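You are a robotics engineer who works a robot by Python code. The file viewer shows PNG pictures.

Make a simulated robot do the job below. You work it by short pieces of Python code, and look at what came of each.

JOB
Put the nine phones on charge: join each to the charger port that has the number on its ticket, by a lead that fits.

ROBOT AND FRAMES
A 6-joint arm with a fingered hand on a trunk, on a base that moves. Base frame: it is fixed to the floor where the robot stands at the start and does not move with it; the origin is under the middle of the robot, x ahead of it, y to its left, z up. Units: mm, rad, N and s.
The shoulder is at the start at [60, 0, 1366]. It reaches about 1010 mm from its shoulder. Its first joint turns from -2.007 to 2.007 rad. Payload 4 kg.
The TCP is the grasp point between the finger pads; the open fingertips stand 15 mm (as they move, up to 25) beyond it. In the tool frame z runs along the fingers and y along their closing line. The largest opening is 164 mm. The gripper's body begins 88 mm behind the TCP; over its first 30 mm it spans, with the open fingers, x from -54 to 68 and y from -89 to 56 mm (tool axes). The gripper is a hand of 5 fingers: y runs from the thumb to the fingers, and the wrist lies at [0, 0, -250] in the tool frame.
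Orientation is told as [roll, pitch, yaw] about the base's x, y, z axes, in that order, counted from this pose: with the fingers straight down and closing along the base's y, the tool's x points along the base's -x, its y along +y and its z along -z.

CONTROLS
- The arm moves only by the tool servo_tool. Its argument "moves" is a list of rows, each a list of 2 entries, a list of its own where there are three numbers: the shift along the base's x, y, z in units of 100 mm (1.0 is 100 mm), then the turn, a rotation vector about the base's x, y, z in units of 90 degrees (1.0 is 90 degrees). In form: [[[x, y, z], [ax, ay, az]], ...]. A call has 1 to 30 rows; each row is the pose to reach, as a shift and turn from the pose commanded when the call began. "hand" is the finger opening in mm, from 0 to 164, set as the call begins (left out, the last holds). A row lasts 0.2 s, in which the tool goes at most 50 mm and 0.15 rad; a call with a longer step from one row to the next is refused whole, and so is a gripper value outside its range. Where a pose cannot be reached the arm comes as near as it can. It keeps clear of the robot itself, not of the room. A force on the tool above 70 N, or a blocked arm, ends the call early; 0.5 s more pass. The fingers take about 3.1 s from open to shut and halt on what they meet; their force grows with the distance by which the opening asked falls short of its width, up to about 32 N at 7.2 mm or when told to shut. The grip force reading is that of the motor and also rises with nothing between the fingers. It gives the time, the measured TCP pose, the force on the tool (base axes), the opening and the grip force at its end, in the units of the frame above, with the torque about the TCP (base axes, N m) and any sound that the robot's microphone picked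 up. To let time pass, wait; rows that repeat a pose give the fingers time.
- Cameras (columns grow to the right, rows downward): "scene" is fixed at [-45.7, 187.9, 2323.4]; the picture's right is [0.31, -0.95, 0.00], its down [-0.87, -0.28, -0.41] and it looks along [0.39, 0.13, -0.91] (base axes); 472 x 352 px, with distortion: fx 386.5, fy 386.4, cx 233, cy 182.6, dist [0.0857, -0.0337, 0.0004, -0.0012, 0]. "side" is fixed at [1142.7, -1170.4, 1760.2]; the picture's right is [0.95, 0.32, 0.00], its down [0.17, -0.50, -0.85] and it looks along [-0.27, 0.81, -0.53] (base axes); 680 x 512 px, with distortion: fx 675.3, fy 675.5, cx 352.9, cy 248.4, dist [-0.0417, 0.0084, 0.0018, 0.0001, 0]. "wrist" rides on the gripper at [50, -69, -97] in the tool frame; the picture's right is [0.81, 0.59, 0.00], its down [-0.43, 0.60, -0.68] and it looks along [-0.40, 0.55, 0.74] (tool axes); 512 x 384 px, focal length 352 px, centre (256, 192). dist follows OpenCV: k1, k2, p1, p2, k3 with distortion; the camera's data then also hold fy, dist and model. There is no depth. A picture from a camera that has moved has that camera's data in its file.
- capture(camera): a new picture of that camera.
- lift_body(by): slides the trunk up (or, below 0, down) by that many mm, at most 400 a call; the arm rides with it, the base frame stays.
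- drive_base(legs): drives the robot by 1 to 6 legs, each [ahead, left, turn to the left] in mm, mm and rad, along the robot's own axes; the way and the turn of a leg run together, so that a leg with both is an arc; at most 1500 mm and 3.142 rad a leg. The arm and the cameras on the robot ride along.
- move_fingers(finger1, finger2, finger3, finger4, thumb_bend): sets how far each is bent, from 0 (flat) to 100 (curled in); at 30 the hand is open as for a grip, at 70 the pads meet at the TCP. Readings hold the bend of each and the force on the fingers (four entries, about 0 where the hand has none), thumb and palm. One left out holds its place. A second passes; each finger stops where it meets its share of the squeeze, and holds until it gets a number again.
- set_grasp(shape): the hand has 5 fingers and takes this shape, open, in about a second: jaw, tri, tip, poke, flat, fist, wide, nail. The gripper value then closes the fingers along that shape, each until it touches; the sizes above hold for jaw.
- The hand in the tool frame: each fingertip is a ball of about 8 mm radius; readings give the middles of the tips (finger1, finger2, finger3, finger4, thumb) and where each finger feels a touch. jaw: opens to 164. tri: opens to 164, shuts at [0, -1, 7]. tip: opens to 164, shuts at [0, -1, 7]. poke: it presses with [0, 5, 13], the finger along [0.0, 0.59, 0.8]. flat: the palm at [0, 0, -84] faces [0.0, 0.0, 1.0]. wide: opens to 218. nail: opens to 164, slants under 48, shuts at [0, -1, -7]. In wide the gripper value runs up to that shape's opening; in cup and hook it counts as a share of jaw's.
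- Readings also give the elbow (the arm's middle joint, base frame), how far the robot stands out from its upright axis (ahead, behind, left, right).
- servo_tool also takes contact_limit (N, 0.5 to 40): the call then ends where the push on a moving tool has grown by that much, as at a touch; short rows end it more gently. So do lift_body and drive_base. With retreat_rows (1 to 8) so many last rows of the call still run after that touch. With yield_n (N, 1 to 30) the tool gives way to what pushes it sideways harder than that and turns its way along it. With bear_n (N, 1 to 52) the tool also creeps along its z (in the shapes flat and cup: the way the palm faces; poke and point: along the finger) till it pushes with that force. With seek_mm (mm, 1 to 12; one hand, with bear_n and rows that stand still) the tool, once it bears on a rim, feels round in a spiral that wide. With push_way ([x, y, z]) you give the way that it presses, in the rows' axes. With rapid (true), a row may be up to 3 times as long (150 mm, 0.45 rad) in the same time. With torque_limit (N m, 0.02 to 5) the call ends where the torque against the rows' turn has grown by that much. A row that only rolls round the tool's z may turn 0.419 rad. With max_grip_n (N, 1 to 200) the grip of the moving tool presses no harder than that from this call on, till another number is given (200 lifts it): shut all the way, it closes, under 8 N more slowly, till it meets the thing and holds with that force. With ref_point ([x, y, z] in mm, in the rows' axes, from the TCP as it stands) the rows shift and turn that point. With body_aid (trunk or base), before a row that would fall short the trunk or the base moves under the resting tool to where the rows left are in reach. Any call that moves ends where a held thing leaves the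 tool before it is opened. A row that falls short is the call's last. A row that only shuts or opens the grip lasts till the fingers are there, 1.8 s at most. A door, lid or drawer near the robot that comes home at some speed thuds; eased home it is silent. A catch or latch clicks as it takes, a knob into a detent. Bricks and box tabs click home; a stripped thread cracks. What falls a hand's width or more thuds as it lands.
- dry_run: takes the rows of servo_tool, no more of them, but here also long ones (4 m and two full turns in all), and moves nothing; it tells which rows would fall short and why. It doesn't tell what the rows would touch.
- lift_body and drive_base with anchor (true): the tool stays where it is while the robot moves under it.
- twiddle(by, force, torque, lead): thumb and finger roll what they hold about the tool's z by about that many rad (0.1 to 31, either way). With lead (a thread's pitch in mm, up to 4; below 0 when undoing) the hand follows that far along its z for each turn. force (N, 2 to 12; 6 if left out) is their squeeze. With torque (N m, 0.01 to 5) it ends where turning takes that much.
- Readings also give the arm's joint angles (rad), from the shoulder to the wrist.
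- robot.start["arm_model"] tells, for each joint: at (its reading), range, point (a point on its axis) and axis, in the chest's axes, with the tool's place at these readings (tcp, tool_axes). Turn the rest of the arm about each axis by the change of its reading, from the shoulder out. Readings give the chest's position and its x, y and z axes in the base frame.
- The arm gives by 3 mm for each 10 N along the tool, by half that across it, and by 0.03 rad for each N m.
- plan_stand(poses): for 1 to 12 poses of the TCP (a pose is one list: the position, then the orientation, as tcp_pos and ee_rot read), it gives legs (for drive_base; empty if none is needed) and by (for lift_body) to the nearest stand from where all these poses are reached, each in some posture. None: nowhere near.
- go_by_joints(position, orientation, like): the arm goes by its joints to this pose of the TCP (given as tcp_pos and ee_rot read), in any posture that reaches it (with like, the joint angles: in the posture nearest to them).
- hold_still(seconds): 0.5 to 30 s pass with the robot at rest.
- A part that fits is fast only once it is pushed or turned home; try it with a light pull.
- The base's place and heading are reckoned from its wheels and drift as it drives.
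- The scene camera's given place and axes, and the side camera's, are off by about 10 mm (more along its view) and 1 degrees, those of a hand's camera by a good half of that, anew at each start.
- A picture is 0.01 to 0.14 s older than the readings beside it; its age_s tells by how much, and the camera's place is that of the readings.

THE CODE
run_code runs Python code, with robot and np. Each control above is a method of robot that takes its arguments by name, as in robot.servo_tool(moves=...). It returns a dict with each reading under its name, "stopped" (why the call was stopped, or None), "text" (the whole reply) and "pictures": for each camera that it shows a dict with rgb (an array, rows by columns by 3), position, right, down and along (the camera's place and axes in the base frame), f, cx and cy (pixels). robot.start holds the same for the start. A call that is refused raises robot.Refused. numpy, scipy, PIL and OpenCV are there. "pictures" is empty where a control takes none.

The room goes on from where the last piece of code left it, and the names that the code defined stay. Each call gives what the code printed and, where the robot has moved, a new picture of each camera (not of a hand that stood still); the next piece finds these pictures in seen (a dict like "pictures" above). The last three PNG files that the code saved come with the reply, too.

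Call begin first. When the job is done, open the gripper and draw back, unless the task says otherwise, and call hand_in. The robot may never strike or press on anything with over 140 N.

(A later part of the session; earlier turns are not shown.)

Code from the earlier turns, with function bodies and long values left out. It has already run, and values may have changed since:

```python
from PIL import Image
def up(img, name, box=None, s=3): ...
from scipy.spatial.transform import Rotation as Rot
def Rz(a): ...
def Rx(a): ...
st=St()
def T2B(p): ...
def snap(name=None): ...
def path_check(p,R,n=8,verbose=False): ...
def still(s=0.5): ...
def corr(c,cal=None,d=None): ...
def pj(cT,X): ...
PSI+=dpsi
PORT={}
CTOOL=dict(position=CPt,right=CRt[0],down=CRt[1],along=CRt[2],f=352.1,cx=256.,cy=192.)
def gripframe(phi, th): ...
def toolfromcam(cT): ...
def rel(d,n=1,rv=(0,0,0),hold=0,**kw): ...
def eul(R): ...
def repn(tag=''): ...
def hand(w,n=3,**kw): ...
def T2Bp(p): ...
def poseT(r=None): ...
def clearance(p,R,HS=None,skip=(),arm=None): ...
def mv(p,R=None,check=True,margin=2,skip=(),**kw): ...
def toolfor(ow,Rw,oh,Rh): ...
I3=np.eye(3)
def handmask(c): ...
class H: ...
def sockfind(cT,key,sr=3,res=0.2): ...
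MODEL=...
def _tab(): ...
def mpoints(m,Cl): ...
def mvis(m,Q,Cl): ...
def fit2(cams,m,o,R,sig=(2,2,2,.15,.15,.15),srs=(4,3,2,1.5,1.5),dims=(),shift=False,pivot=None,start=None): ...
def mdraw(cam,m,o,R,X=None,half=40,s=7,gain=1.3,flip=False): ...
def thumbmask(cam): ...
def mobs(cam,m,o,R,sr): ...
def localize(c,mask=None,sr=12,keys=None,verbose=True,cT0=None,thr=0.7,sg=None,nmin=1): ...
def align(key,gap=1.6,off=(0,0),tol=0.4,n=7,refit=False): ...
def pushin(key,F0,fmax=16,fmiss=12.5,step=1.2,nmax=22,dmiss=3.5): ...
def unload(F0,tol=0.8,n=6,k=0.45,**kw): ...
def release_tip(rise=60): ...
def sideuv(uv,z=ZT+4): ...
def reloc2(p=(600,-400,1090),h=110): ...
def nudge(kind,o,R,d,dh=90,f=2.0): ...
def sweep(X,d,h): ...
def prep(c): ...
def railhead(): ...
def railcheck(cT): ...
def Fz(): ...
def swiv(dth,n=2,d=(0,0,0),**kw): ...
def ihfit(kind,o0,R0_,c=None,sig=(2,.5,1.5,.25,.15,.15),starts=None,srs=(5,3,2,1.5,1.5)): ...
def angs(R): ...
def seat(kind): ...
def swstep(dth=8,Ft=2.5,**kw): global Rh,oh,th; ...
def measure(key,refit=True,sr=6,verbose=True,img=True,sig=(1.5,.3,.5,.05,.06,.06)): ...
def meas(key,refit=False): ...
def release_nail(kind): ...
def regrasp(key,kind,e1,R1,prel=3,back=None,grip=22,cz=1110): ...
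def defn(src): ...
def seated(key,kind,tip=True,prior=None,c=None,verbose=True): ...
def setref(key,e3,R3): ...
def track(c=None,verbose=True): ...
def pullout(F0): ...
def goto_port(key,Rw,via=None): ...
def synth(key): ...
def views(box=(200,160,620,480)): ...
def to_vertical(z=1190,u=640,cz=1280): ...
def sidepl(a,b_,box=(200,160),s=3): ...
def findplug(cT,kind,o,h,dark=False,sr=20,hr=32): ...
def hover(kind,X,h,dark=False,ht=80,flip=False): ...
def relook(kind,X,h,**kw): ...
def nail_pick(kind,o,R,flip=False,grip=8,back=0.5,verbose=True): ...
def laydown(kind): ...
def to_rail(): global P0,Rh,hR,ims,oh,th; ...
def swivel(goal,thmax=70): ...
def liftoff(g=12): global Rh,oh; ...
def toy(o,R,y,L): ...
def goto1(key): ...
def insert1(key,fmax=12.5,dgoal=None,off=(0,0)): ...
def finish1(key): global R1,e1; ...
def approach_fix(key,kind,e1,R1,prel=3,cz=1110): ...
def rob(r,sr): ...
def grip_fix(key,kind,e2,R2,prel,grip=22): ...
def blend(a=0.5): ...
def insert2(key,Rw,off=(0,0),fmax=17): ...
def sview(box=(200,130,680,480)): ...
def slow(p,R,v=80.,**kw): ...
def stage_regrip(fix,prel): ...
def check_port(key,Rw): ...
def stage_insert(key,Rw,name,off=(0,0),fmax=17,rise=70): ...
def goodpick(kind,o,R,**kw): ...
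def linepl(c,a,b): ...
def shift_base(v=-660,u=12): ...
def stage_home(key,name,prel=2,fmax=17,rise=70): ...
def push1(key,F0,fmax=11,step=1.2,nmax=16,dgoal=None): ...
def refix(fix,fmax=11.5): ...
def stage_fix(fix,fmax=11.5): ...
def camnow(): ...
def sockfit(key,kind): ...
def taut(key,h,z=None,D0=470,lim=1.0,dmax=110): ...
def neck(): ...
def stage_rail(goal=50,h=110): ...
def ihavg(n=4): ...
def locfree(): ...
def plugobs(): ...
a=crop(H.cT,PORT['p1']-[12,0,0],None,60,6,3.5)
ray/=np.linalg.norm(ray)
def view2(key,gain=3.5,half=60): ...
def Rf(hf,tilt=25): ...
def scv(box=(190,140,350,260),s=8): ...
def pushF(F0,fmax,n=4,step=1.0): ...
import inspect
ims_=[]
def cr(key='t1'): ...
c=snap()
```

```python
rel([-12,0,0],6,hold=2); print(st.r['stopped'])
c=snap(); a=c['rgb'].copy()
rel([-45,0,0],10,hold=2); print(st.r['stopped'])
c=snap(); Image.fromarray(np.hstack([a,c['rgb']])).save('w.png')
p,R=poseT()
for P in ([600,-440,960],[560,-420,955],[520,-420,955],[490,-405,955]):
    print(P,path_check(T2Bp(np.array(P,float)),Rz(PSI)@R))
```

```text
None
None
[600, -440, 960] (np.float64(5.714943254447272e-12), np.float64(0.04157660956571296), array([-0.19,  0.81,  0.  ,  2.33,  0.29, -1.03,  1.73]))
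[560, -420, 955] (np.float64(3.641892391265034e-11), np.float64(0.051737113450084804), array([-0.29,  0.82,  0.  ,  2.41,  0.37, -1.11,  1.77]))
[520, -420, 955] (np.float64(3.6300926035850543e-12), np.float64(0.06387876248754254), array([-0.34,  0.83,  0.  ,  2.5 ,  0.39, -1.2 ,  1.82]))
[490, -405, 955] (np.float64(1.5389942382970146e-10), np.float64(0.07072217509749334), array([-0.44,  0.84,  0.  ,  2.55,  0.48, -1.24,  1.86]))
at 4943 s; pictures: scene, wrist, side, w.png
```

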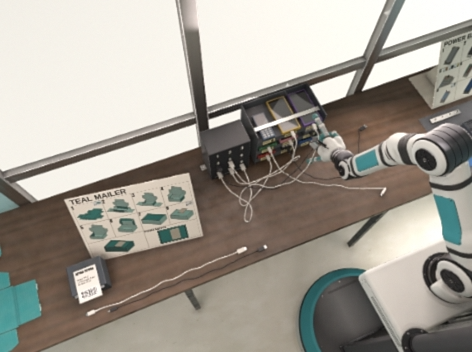

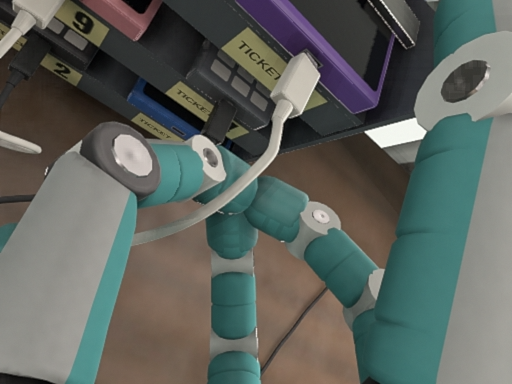

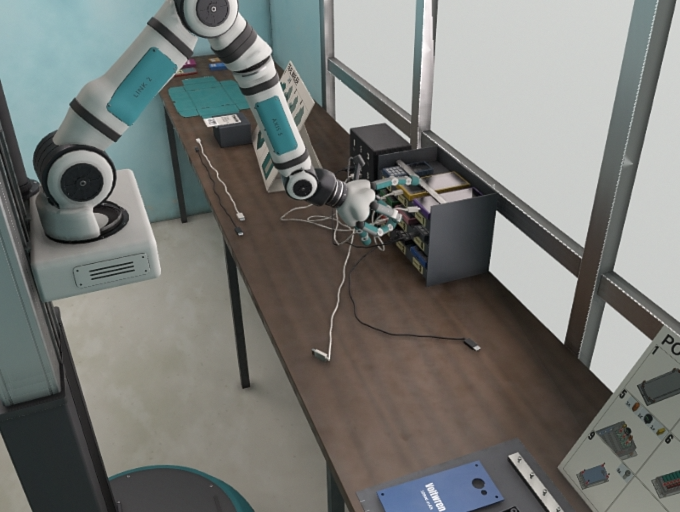

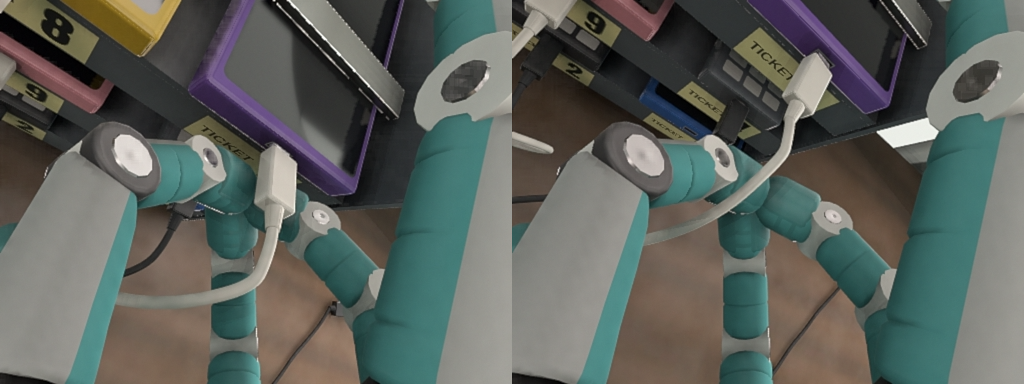

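```python
im0=sockfit('t1','C'); ws=[]
for w_ in (20,44,70):
    hand(w_,6,max_grip_n=200); ws.append(snap()['rgb'].copy())
im1=sockfit('t1','C')
Image.fromarray(np.hstack([im0,im1])).save('ih.png'); Image.fromarray(np.hstack(ws)).save('w.png')
```

```text
fit [-4.4  0.9  0.1] [ 1.3  3.2 -9.1] 54.0 True
  fit [-6.2  0.  -1. ] [  2.1 -27.3  14.1] 43.7 True
    if H.score<(10 if H.dark else 18): Image.fromarray(np.hstack([im1,H.sim])).save('ih.png'); raise RuntimeError('plug moved?')
    if np.abs(d).max()>1: rel(d,1,hold=3)
    rel([0,0,0],1,hold=8,hand=0,max_grip_n=5); unload(H.F0,n=3); rel([0,0,0],1,hold=5,max_grip_n=grip); unload(H.F0,n=3); repn('  gripped')
    e3,R3=seated(key,kind,tip=True,prior=(e2,R2)); im2=H.sim
    if H.score<6: e3,R3=e2,R2; print('  weak fit')
    setref(key,e3,R3); print('  inhand',H.o.round(2),eul(H.R@Rins(0)).round(1)); H.im=np.hstack([im1,im2])

at 4954 s; pictures: scene, wrist, side, ih.png, w.png
```

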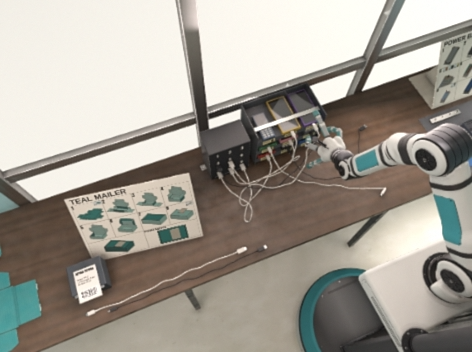

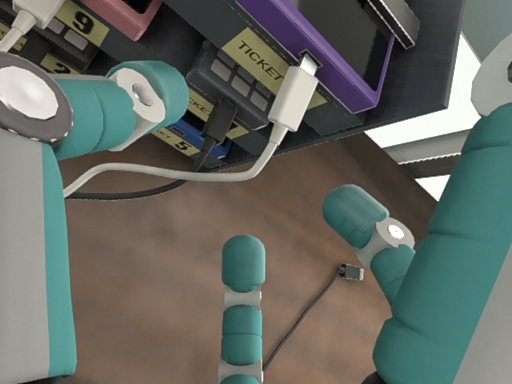

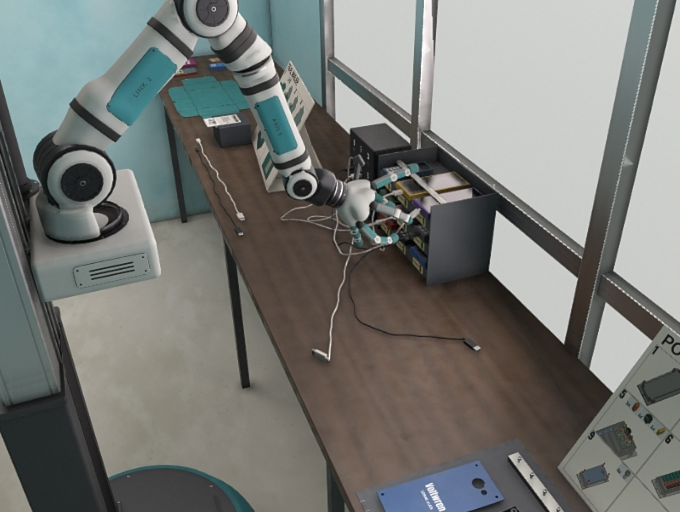

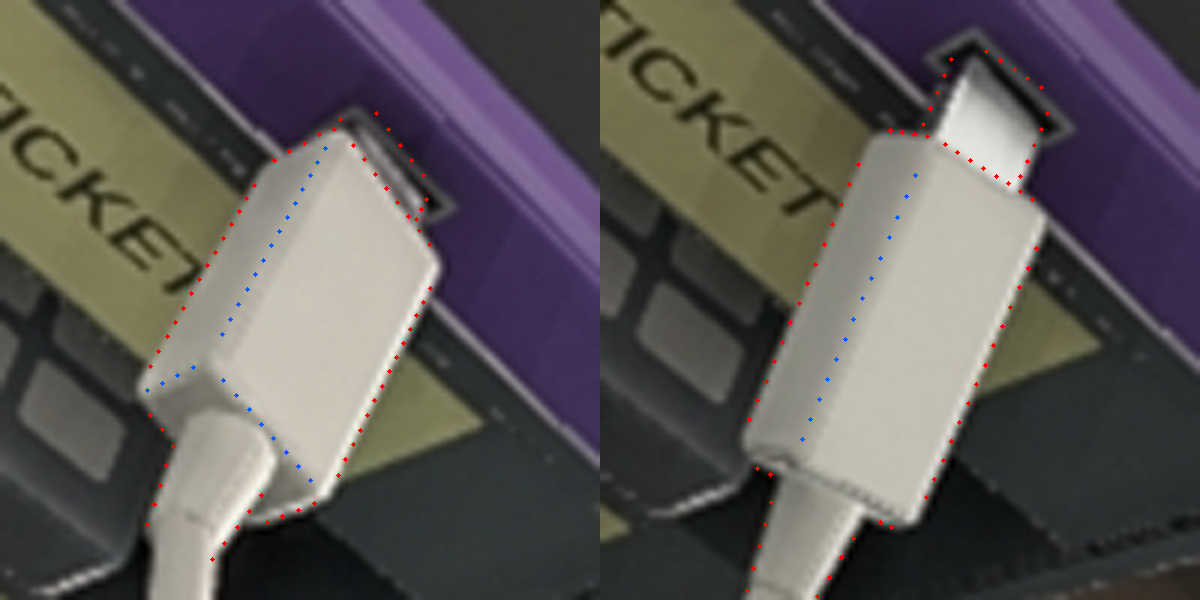

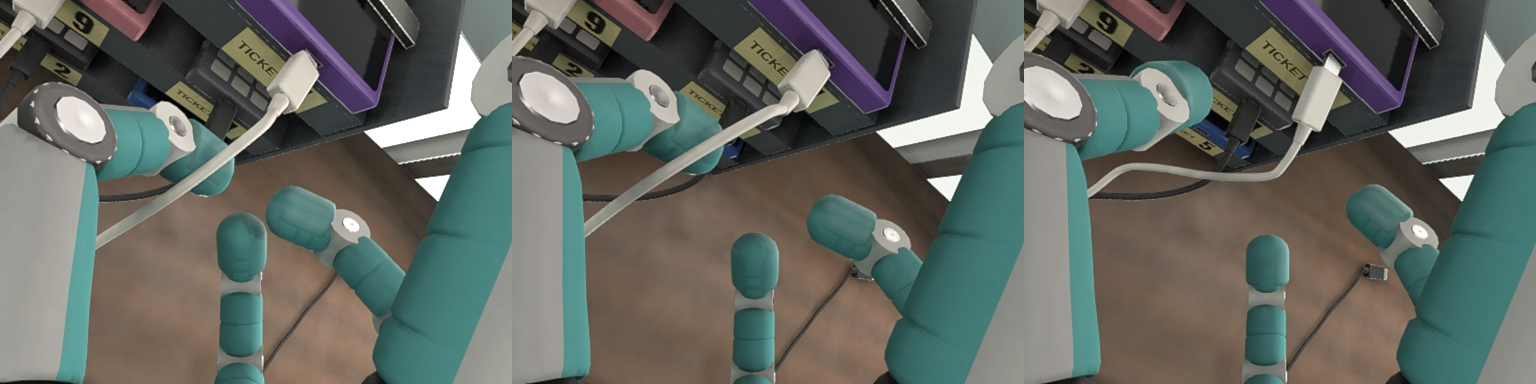

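```python
cT,okl=camnow(); m=MODEL['C']
o_,R_,_,info=fit2([cT],m,H.so,H.sR,sig=(1.5,.6,.6,.1,.2,.2),srs=(3,2,1.5,1.2)); print(o_-PORT['t1'],eul(R_),info['score'],okl)
tipw=o_+7*R_[:,0]; print('tip',tipw-PORT['t1'])
cen=o_-12.5*R_[:,0]
for th_ in (30,40,45,50):
    Rt=R_@gripframe(0,th_).T; p=cen-Rt@np.array([0,-1.2,-6]); print(th_,p.round(1),eul(Rt).round(1),clearance(p,Rt),path_check(T2Bp(p),Rz(PSI)@Rt)[0])
    Rt=gripframe(0,th_).T; p=PORT['t1']+[-15.5,0,0]-Rt@np.array([0,-1.2,-6]); print('   level',clearance(p,Rt))
print(poseT()[0],eul(poseT()[1]))
sc=sview()
```

```text
[-5.32 -0.74 -2.29] [  2.16 -22.79  10.92] 51.6 True
tip [1.02 0.48 0.42]
30 [ 757.5 -442.7 1022.2] [-176.7  -52.8    9.1] (-10.3, 'wallR', 'finger2.1') 5.9800486201206875e-12
   level (-11.9, 'rack', 'finger2.2')
40 [ 758.  -442.6 1023.1] [-175.7  -62.7    7.9] (-10.6, 'wallR', 'finger2.1') 4.862171850994643e-13
   level (-10.3, 'wallR', 'finger2.1')
45 [ 758.2 -442.6 1023.6] [-174.7  -67.7    6.9] (-8.4, 'wallR', 'finger2.2') 5.85892927540351e-13
   level (-10.3, 'wallR', 'finger2.1')
50 [ 758.4 -442.6 1024.1] [-173.3  -72.7    5.4] (-7.8, 'wallR', 'finger2.2') 6.435549856844906e-13
   level (-9.2, 'wallR', 'finger2.1')
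[ 704.84 -436.88 1023.2 ] [-165.33  -57.52  -21.75]
at 4954 s; pictures: side.png
```

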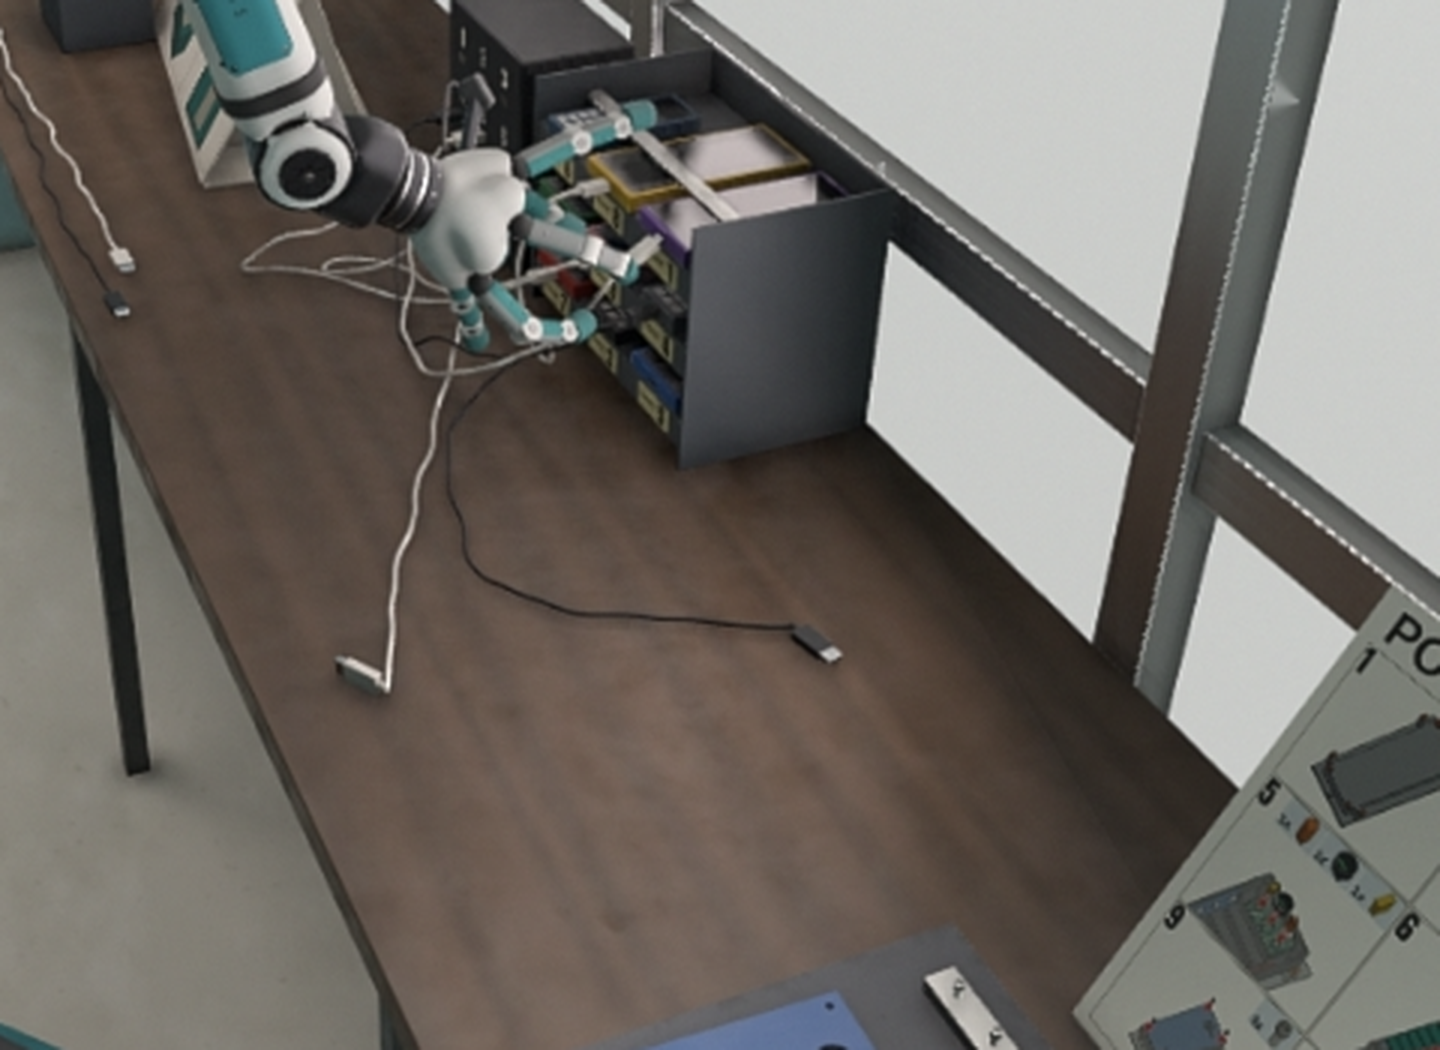

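```python
rel([0,0,25],4,hold=1); hand(26,8); print(st.r['fingertips'])
R_=Rot.from_euler('xyz',[2,-24,11.5],degrees=True).as_matrix(); o_=PORT['t1']+[-5.6,-0.4,-1.9]; cen=o_-12.5*R_[:,0]
for th_ in (40,45,50):
    Rt=R_@gripframe(0,th_).T; p=cen-Rt@np.array([0,-1.2,-6]); print(th_,p.round(1),eul(Rt).round(1),clearance(p,Rt))
    Rt=gripframe(0,th_).T; p=PORT['t1']+[-15.5,0,0]-Rt@np.array([0,-1.2,-6]); print('   level',clearance(p,Rt))
Rt=Rot.from_euler('xyz',[0,-24,8],degrees=True).as_matrix()@gripframe(0,45).T; pg=cen-Rt@np.array([0,-1.2,-6])
mv(pg+[-12,0,20],Rt,contact_limit=3); still(0.6)
cT,okl=camnow(); o2,R2,_,info=max((fit2([cT],m,o_,R_,sig=(1.5,.6,.6,.1,.2,.2),start=[0,0,0,0,a,0],srs=(4,3,2,1.5,1.2)) for a in (-.1,0,.1)),key=lambda r:r[3]['score']); print(o2-PORT['t1'],eul(R2),info['score'],okl)
Image.fromarray(mdraw(cT,m,o2,R2,half=60,s=6,gain=1)).save('ih.png')
```

```text
[[113.3, -37.0, -11.4], [12.8, 16.6, -7.6], [-11.8, 18.0, -7.3], [-112.5, -35.9, -10.8], [0.0, -21.2, -7.7]]
40 [ 757.9 -442.3 1023.3] [-175.8  -64.     8.6] (0.7, 'rack', 'finger2.2')
   level (-0.8, 'rack', 'finger2.2')
45 [ 758.1 -442.3 1023.8] [-174.9  -68.9    7.6] (1.8, 'rack', 'finger2.2')
   level (0.2, 'rack', 'finger2.2')
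50 [ 758.3 -442.3 1024.3] [-173.4  -73.9    6. ] (2.8, 'rack', 'finger2.2')
   level (1.3, 'rack', 'finger2.2')
[-4.62 -0.9  -2.88] [ -0.94 -19.76   8.88] 34.0 False
at 4960 s; pictures: scene, wrist, side, ih.png
```

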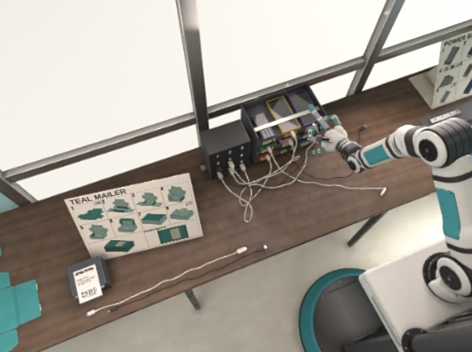

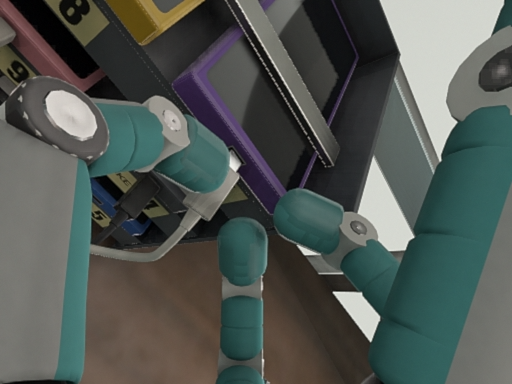

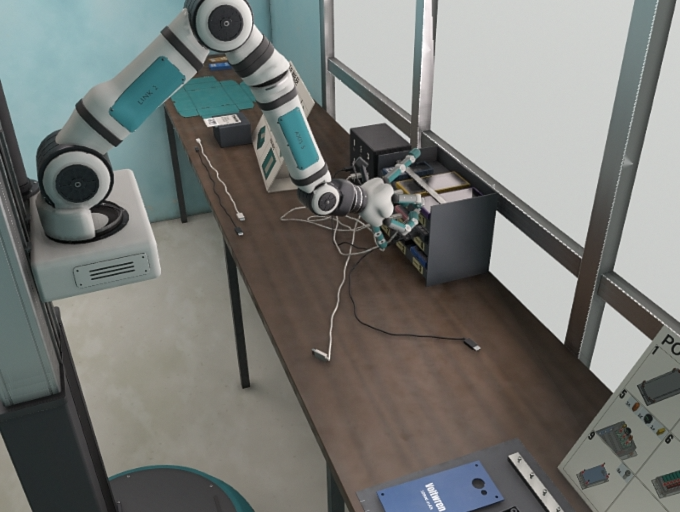

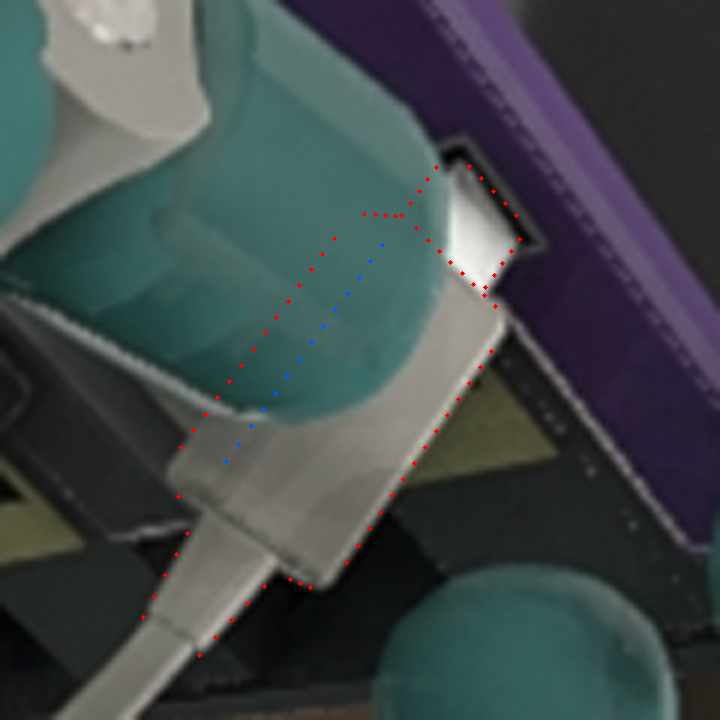

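```python
R_=Rot.from_euler('xyz',[1,-23,10.5],degrees=True).as_matrix(); 
cen_fit=o2-13.5*R2[:,0]; print(cen_fit, o_-13.5*R_[:,0])
cen=(cen_fit+o_-13.5*R_[:,0])/2
Rt=Rot.from_euler('xyz',[0,-23,9],degrees=True).as_matrix()@gripframe(0,42).T; pg=cen-Rt@np.array([0,-1.8,-7])
pt,Rt0=toolfromcam(cT); rv=Rot.from_matrix(Rt@Rt0.T).as_rotvec()
still(0.5); H.F0=Fz()
rel(pg+[-3,0,12]-pt,4,rv=rv,hold=1,contact_limit=2); print(st.r['stopped']); a=snap()['rgb'].copy()
rel([3,0,-12],5,hold=2,contact_limit=2); print(st.r['stopped']); still(0.5); print(Fz()-H.F0,st.r['finger forces'])
cT,okl=camnow(); o3,R3,_,info=max((fit2([cT],m,o_,R_,sig=(1.5,.6,.6,.1,.2,.2),start=[0,0,0,0,a_,0],srs=(4,3,2,1.5,1.2)) for a_ in (-.1,0,.1)),key=lambda r:r[3]['score']); print(o3-PORT['t1'],eul(R3),info['score'],okl)
pt,Rt0=toolfromcam(cT); print('centre in tool',Rt0.T@(o3-13.5*R3[:,0]-pt),angs(Rt0.T@R3))
Image.fromarray(mdraw(cT,m,o3,R3,half=70,s=6,gain=1)).save('ih.png')
```

```text
[ 752.03 -442.56 1025.56] [ 751.38 -442.36 1025.83]
None
None
[-0.31  0.05  0.15] [0.0, 0.1, 0.0, 0.0, 0.0, 0.0]
[-5.41 -1.   -1.75] [  1.6  -23.51  10.47] 46.3 True
centre in tool [ 0.78 -1.22 -5.92] th 42 yaw 1 roll 2
at 4964 s; pictures: scene, wrist, side, ih.png
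```

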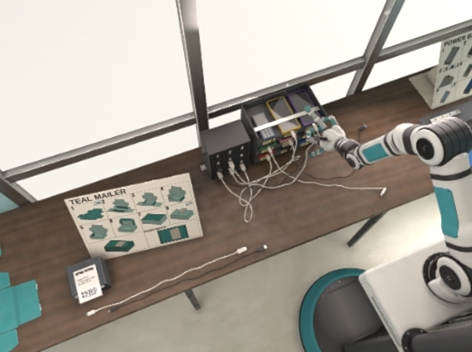

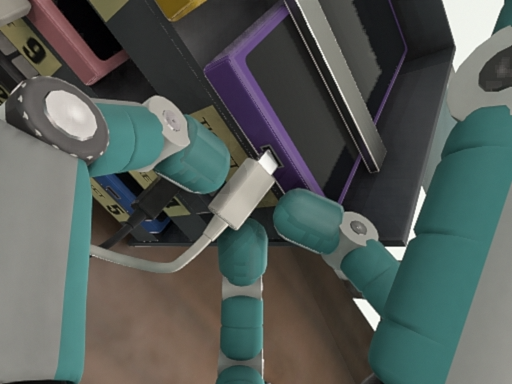

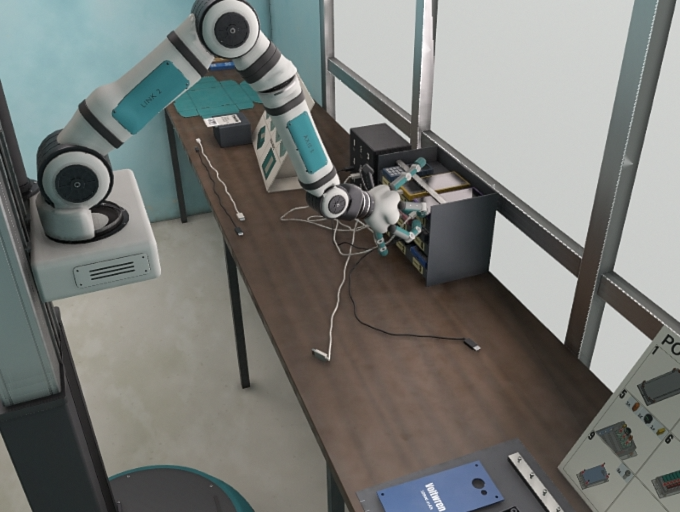

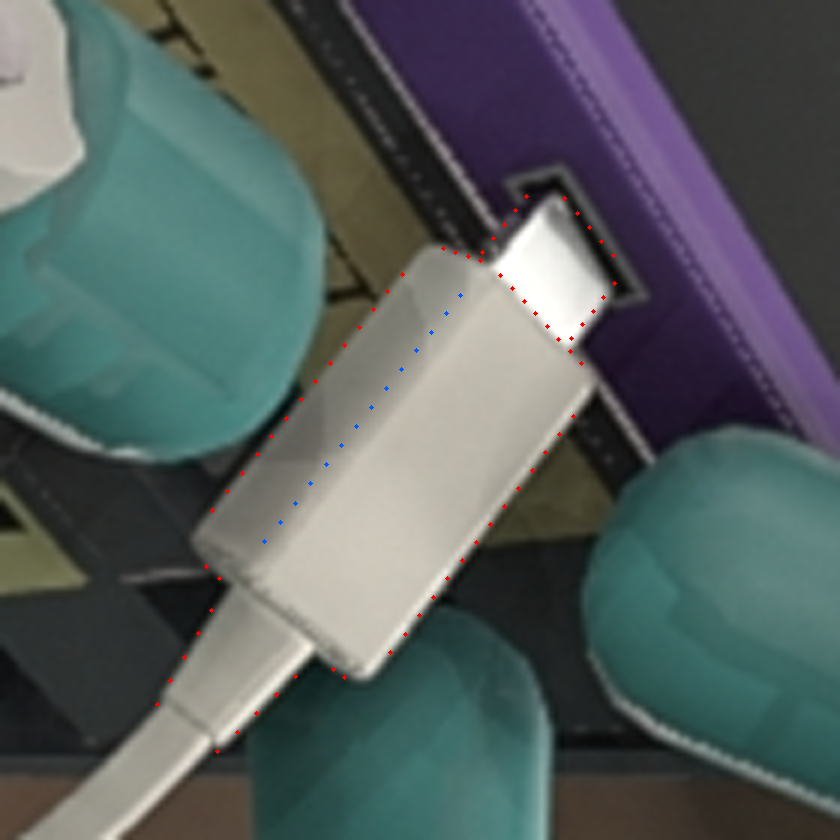

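```python
rel([0,0,0],1,hold=8,hand=0,max_grip_n=5); repn('closed'); print(Fz()-H.F0)
rel([0,0,0],1,hold=4,max_grip_n=9); repn('9N')
H.o=Rt0.T@(o3-pt); H.R=Rt0.T@R3; ihbest(8)
cT,okl=camnow(); pt,Rt0=toolfromcam(cT); ow=pt+Rt0@H.o; Rw=Rt0@H.R; print('tip',ow+7*Rw[:,0]-PORT['t1'],eul(Rw),okl)
```

```text
closed p [ 755.3 -443.6 1022.4] w 10.6 gf 4.8 ff [0.0, 3.3, 3.2, 0.0, 5.7, 0.1] F [-0.06  0.07  0.34] tips [7.9, 10.7, -7.0] [-7.6, 11.4, -6.8] [-0.2, -14.0, -6.7] [[6.5, 4.9, -1.8], [-5.4, 5.4, -8.1], [0.6, -7.5, -5.4]] 
[-0.26  0.27  0.44]
9N p [ 755.36 -443.52 1022.4 ] w 10.7 gf 8.9 ff [0.0, 4.9, 4.3, 0.1, 8.3, 0.1] F [0.29 0.46 0.4 ] tips [7.9, 10.7, -7.0] [-6.8, 11.2, -8.2] [0.1, -13.3, -8.2] [[6.5, 5.8, -1.8], [-6.8, 5.6, -7.7], [1.1, -8.0, -5.5]] 
   33.0 [10.8 -0.6  2.9] th 39 yaw 4 roll 10 [[-6.7, -5.8, 2.0], [-12.3, 8.2, -0.8]]
   31.5 [10.7 -0.5  3. ] th 39 yaw 3 roll 8 [[-6.7, -5.7, 1.9], [-12.3, 8.3, -0.6]]
   30.2 [10.5 -1.2  3.2] th 41 yaw 4 roll 4 [[-6.7, -6.5, 1.6], [-12.3, 7.7, -0.2]]
   30.0 [10.5 -1.2  3.2] th 41 yaw 4 roll 4 [[-6.7, -6.4, 1.6], [-12.3, 7.7, -0.2]]
   29.6 [10.4 -1.1  3.3] th 42 yaw 4 roll 4 [[-6.7, -6.4, 1.8], [-12.3, 7.7, -0.2]]
tip [ 1.05 -0.21  0.67] [  7.93 -26.26  13.34] True
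at 4968 s; pictures: scene, wrist, side, ih2.png
```

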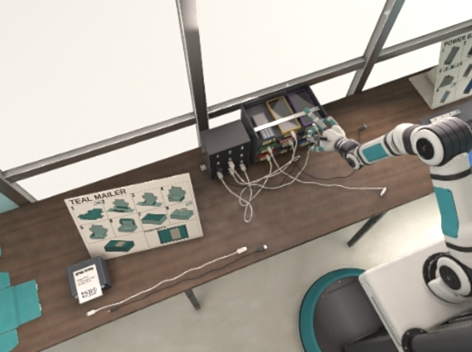

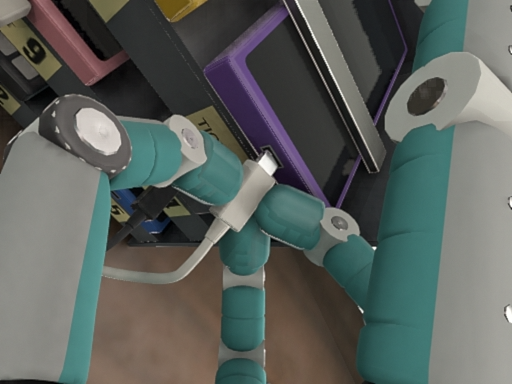

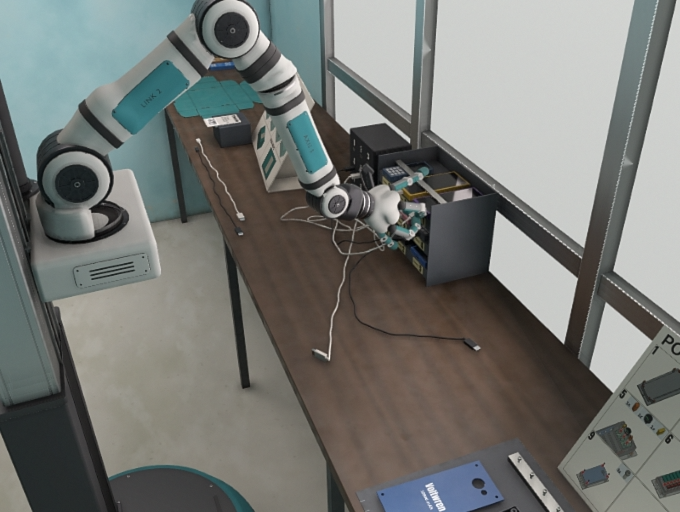

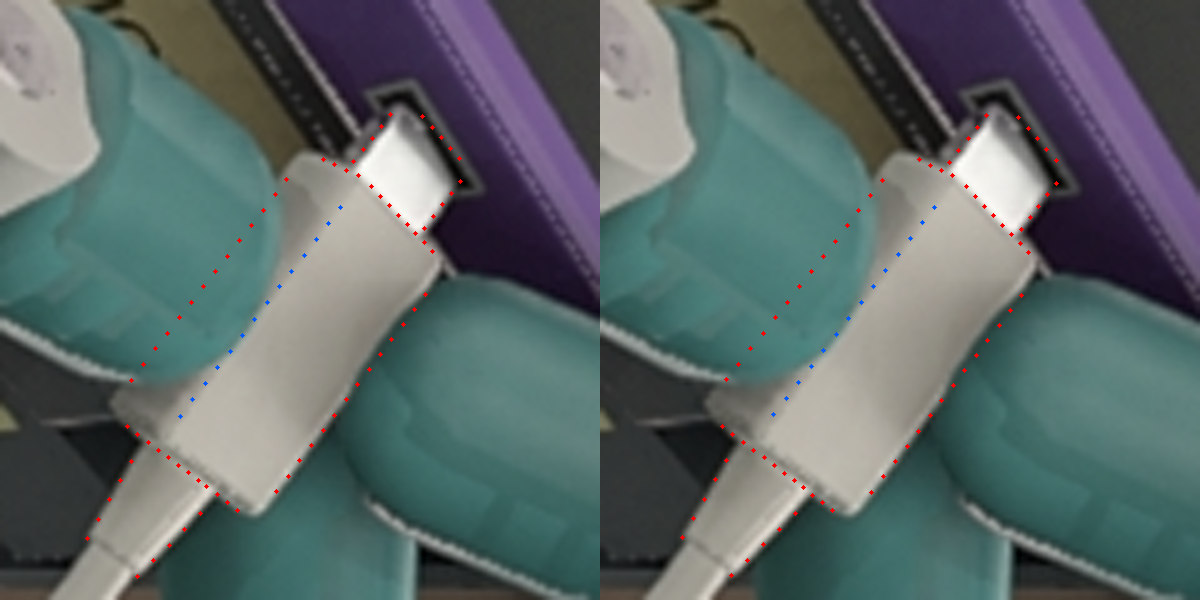

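```python
Rw=Rot.from_euler('xyz',[3,-24,11.5],degrees=True).as_matrix(); H.R=Rt0.T@Rw; H.o=Rt0.T@(PORT['t1']+[1.0,0,0.3]-7*Rw[:,0]-pt)
print(clearance(*toolfor(PORT['t1']-[3,0,0],I3,H.o,H.R)))
rvT=Rot.from_matrix(Rw.T).as_rotvec(); ims_=[]
for k in range(4):
    p,R=poseT(); tipv=R@(H.o+7*H.R[:,0])
    rel([0.2,0,0],3,rv=rvT/4,hold=3,ref_point=[float(x) for x in T2B(tipv)]); F=Fz()-H.F0; print(F.round(1),st.r['finger forces'],st.r['stopped'])
    if np.abs(F[1:]).max()>1.2: unload(H.F0,tol=1.2,n=2)
    ims_.append(cr())
Image.fromarray(np.hstack(ims_)).save('ih.png'); ihbest(8)
cT,okl=camnow(); pt,Rt0=toolfromcam(cT); ow=pt+Rt0@H.o; Rw=Rt0@H.R; print('tip',ow+7*Rw[:,0]-PORT['t1'],eul(Rw),okl)
```

```text
(3.7, 'rack', 'finger2.2')
[-1.8  0.6 -0.4] [0.0, 5.1, 4.9, 0.0, 9.1, 0.0] None
[ 0.  -0.3  0. ] [0.0, 5.8, 5.0, 0.1, 8.3, 0.0] None
[-0.9  0.1  0.1] [0.1, 5.8, 4.9, 0.0, 8.2, 0.0] None
[-2.5  0.3 -0.4] [0.1, 5.4, 5.1, 0.0, 8.7, 0.1] None
   29.3 [9.3 0.5 3.8] th 44 yaw 0 roll 4 [[-6.7, -5.3, 2.8], [-12.2, 8.0, 0.1]]
   29.1 [9.3 0.5 3.8] th 44 yaw 0 roll 4 [[-6.7, -5.2, 2.8], [-12.2, 8.0, 0.1]]
   28.8 [9.3 0.5 3.8] th 44 yaw 0 roll 4 [[-6.7, -5.2, 2.8], [-12.2, 8.0, 0.1]]
   28.8 [9.3 0.5 3.8] th 44 yaw 0 roll 4 [[-6.7, -5.3, 2.8], [-12.2, 8.0, 0.1]]
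   28.6 [9.3 0.4 3.8] th 44 yaw 0 roll 4 [[-6.7, -5.3, 2.8], [-12.2, 8.0, 0.1]]
tip [ 0.16 -2.03 -1.38] [ 0.15  2.49 -1.71] False
at 4973 s; pictures: scene, wrist, side, ih.png, ih2.png
```

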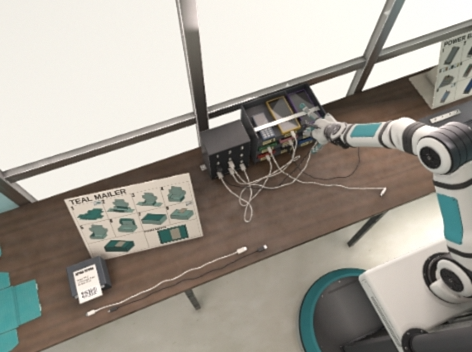

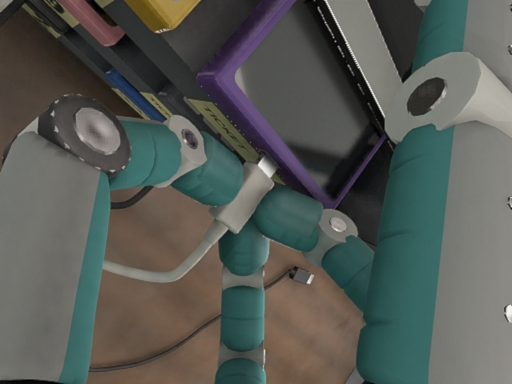

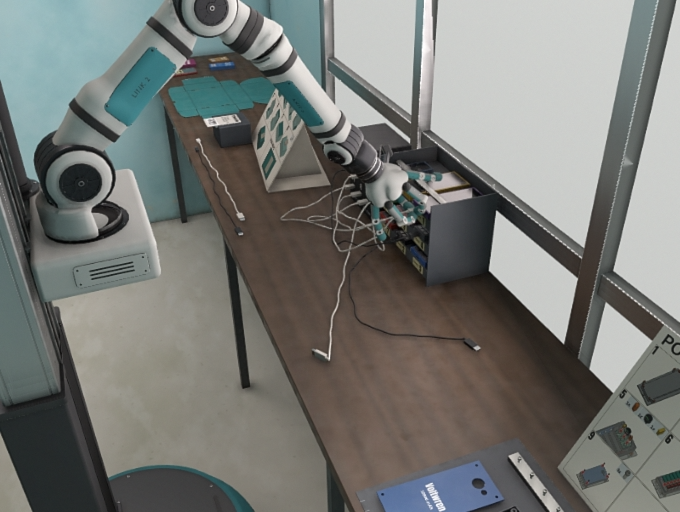

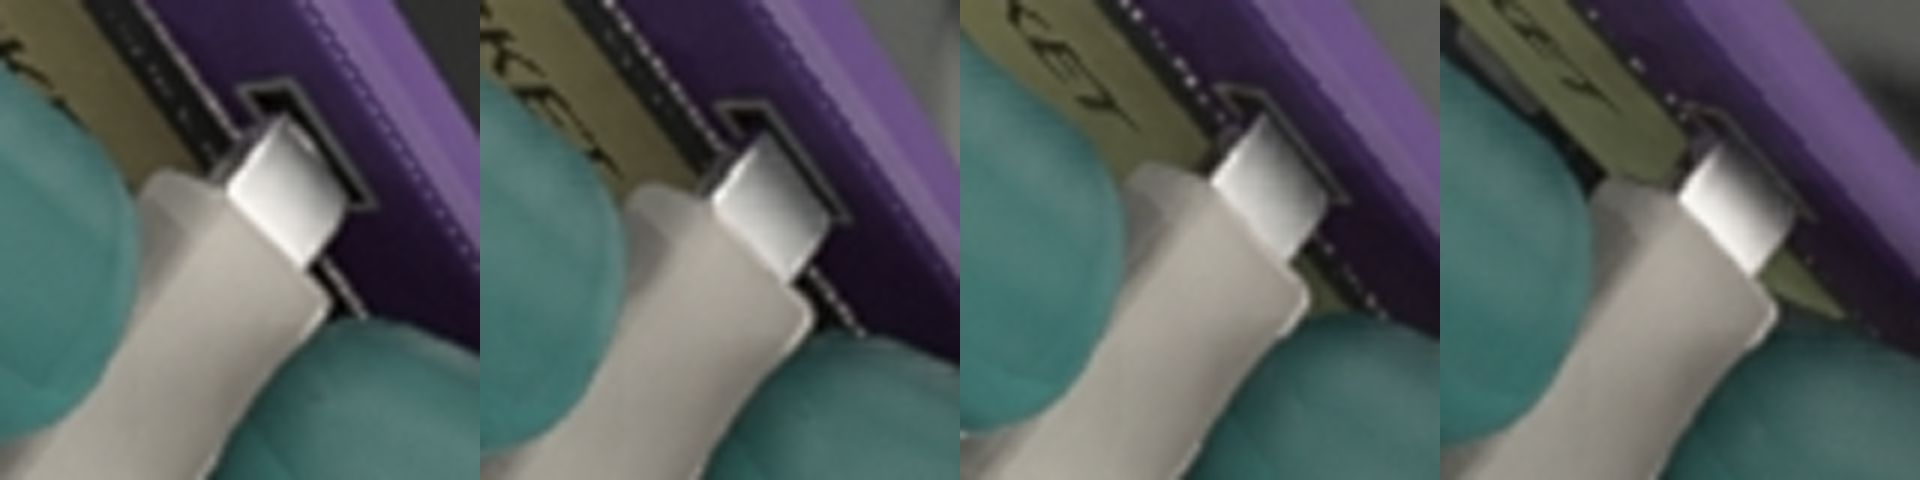

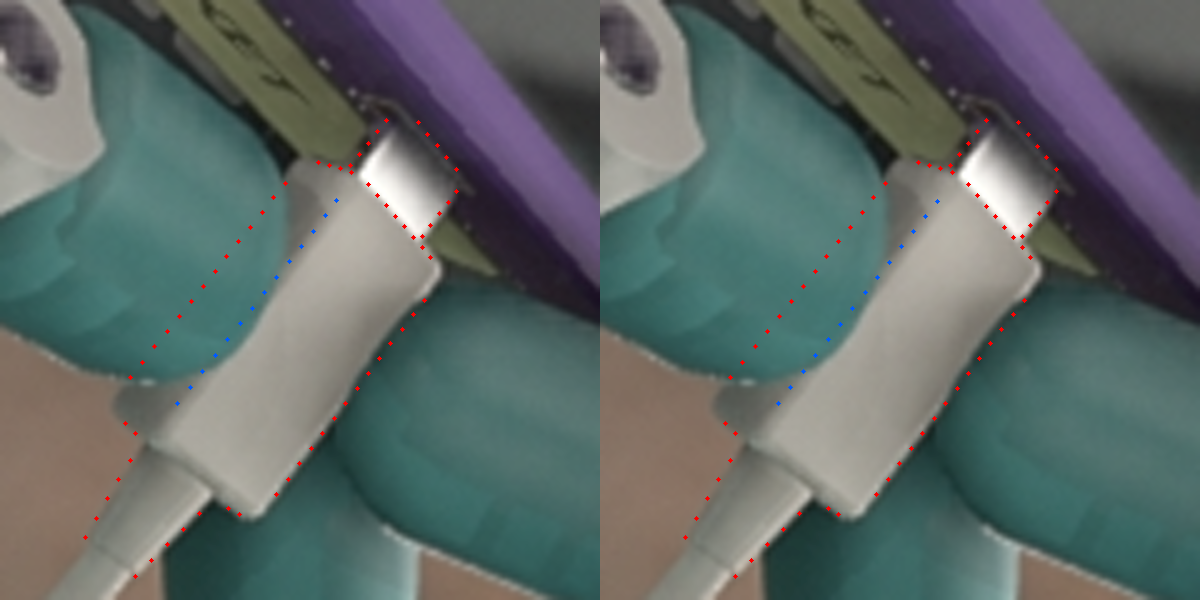

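```python
rel([-7,0,1],3,hold=3); still(0.5); H.d=None
ihbest(10); measure('t1',refit=False,sr=5,img=False); view2('t1',1.3,half=50)
```

```text
   26.6 [ 9.5 -0.6  3.9] th 44 yaw 2 roll 6 [[-7.8, -5.4, 2.6], [-12.1, 7.6, -0.3]]
   26.5 [ 9.5 -0.5  3.8] th 44 yaw 2 roll 5 [[-7.8, -5.4, 2.5], [-12.2, 7.7, -0.3]]
   26.3 [ 9.6 -0.5  3.8] th 44 yaw 2 roll 5 [[-7.8, -5.4, 2.5], [-12.2, 7.6, -0.4]]
   26.3 [10.2 -0.2  3.2] th 39 yaw 4 roll 8 [[-7.9, -4.9, 2.5], [-11.9, 8.3, -0.4]]
   26.2 [ 9.6 -0.5  3.8] th 44 yaw 2 roll 5 [[-7.8, -5.4, 2.5], [-12.2, 7.6, -0.4]]
localize: too few 0
  tip-socket [-6.67 -0.6  -0.18] eul [2.2  3.44 0.14]
at 4975 s; pictures: scene, wrist, side, ih2.png, ih.png
```

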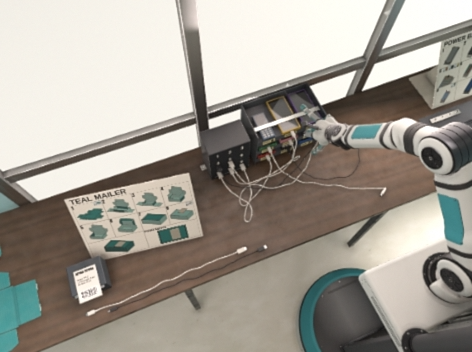

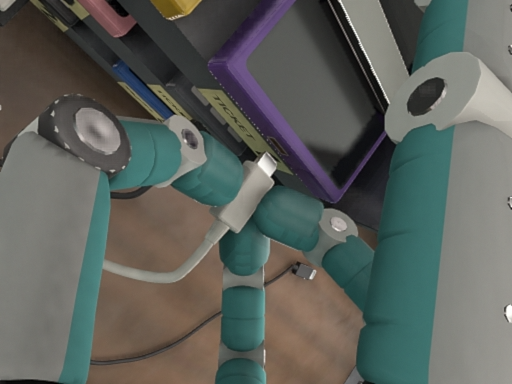

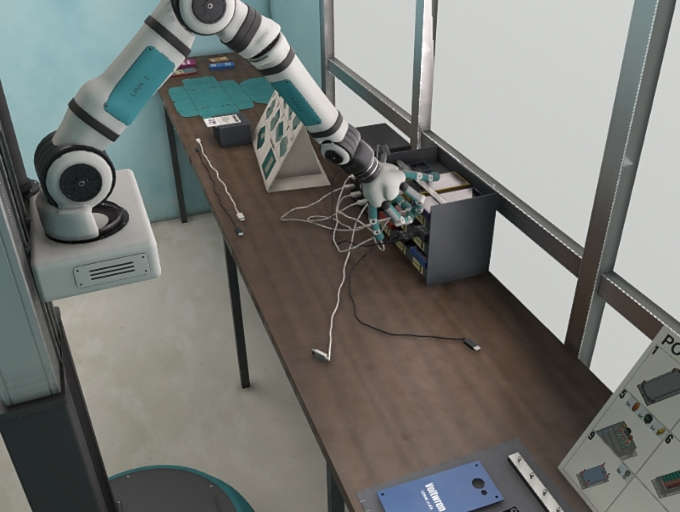

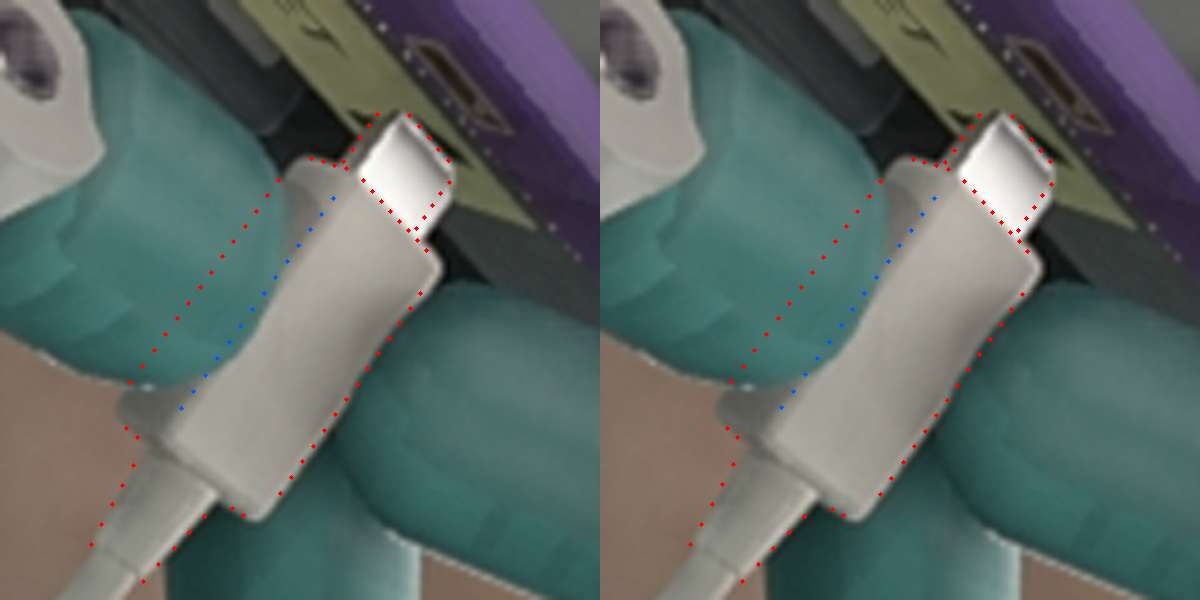

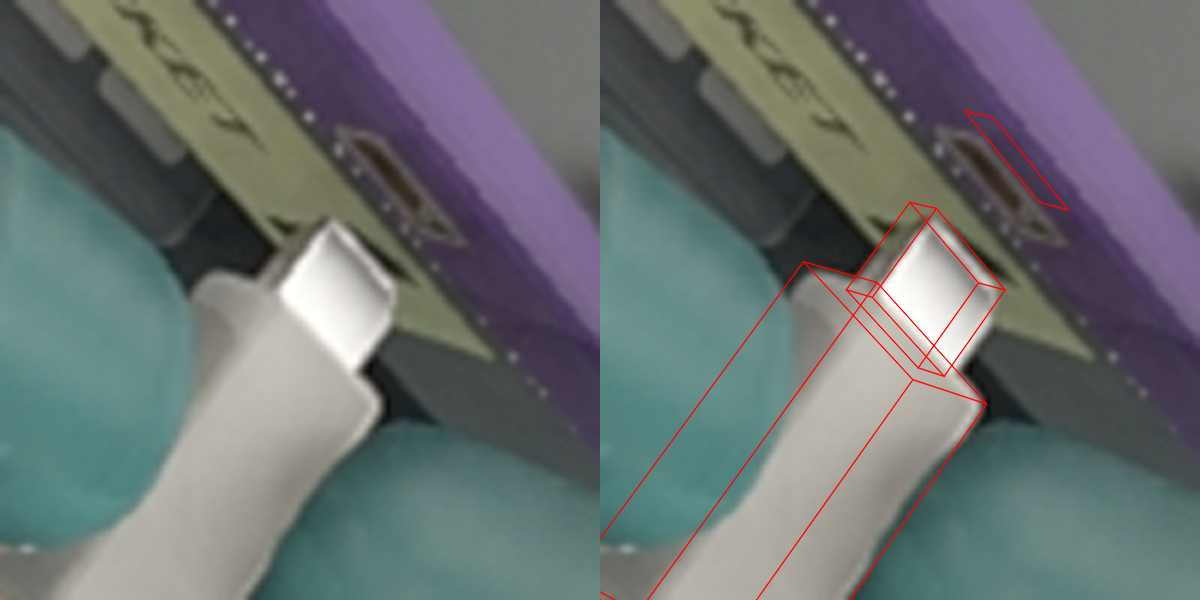

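```python
c=snap()
for sr in (8,12):
    cc,d=localize(c,mask=handmask(c),sr=sr); print(d)
ct=prep(CTOOL|{'rgb':c['rgb']})
G_=gripframe(1,42)
for s_ in ([0]*6,[0,0,0,.08,0,0],[0,0,0,-.08,0,0]):
    o_,R_,mm,info=fit2([ct],m,np.array([10.8,-1.2,3.1]),G_,sig=(.6,.6,.6,.1,.05,.05),srs=(3,2,1.5,1.5,1.2),start=np.array(s_,float)); print(o_.round(1),angs(R_),info['score'])
Image.fromarray(mdraw(ct,m,o_,R_,half=60,s=6,gain=1.1)).save('ih2.png')
```

```text
localize: too few 0
0
localize: too few 0
0
[ 9.8 -1.   3.2] th 45 yaw 2 roll 6 22.3
[ 9.8 -0.9  3.2] th 45 yaw 2 roll 5 22.0
[ 9.8 -0.9  3.3] th 45 yaw 1 roll -2 24.3
at 4975 s; pictures: ih2.png
```

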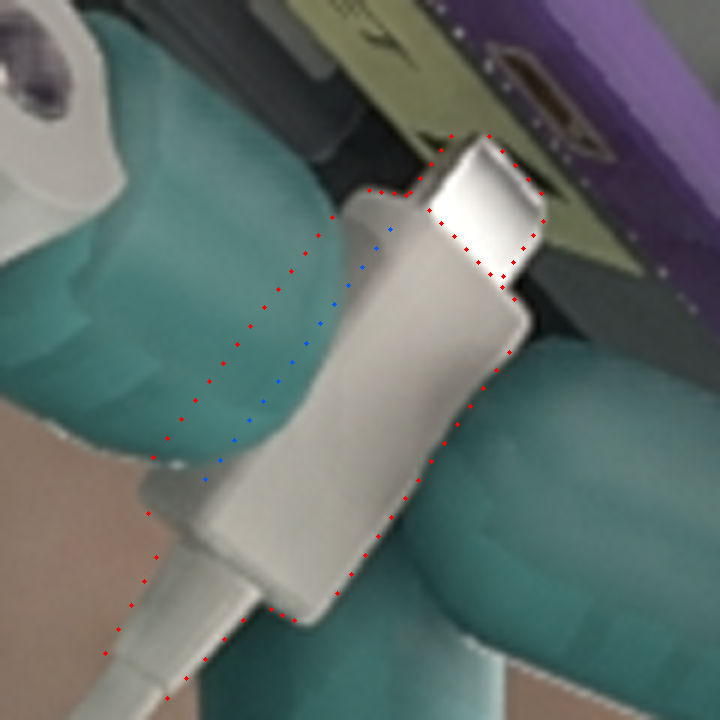

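```python
H.o,H.R=np.array([9.8,-0.9,3.25]),gripframe(1.5,44.5)@Rx(np.radians(2))
c=snap(); cT=dict(corr(c)); uvp=pj(cT,PORT['t1']); uvo=uvp+np.array([-16,25])/6
pt,Rt0=toolfromcam(cT); tip=pt+Rt0@(H.o+7*H.R[:,0]); print(tip-PORT['t1'])
o_,r_=ray(cT,uvo); Xs=o_+r_*((tip[0]+6.3)-o_[0])/r_[0]; print('tip - socket',tip-Xs, r_)
cT['position']=cT['position']+(PORT['t1']-Xs); H.d=np.r_[PORT['t1']-Xs,0,0,0]; print(H.d)
H.c=c; setlocal(cT,show=True); print(meas3('t1'),eul(H.Rw),H.linfo); view2('t1',1.3,half=50)
```

```text
[-6.86 -0.62  0.55]
tip - socket [-6.3   2.06  4.03] [ 0.3  -0.55 -0.78]
[0.56 2.69 3.48 0.   0.   0.  ]
  local 81
[-6.31  2.07  4.05] [-0.65  3.25 -3.21] (81, 81)
at 4975 s; pictures: loc.png, ih.png
```

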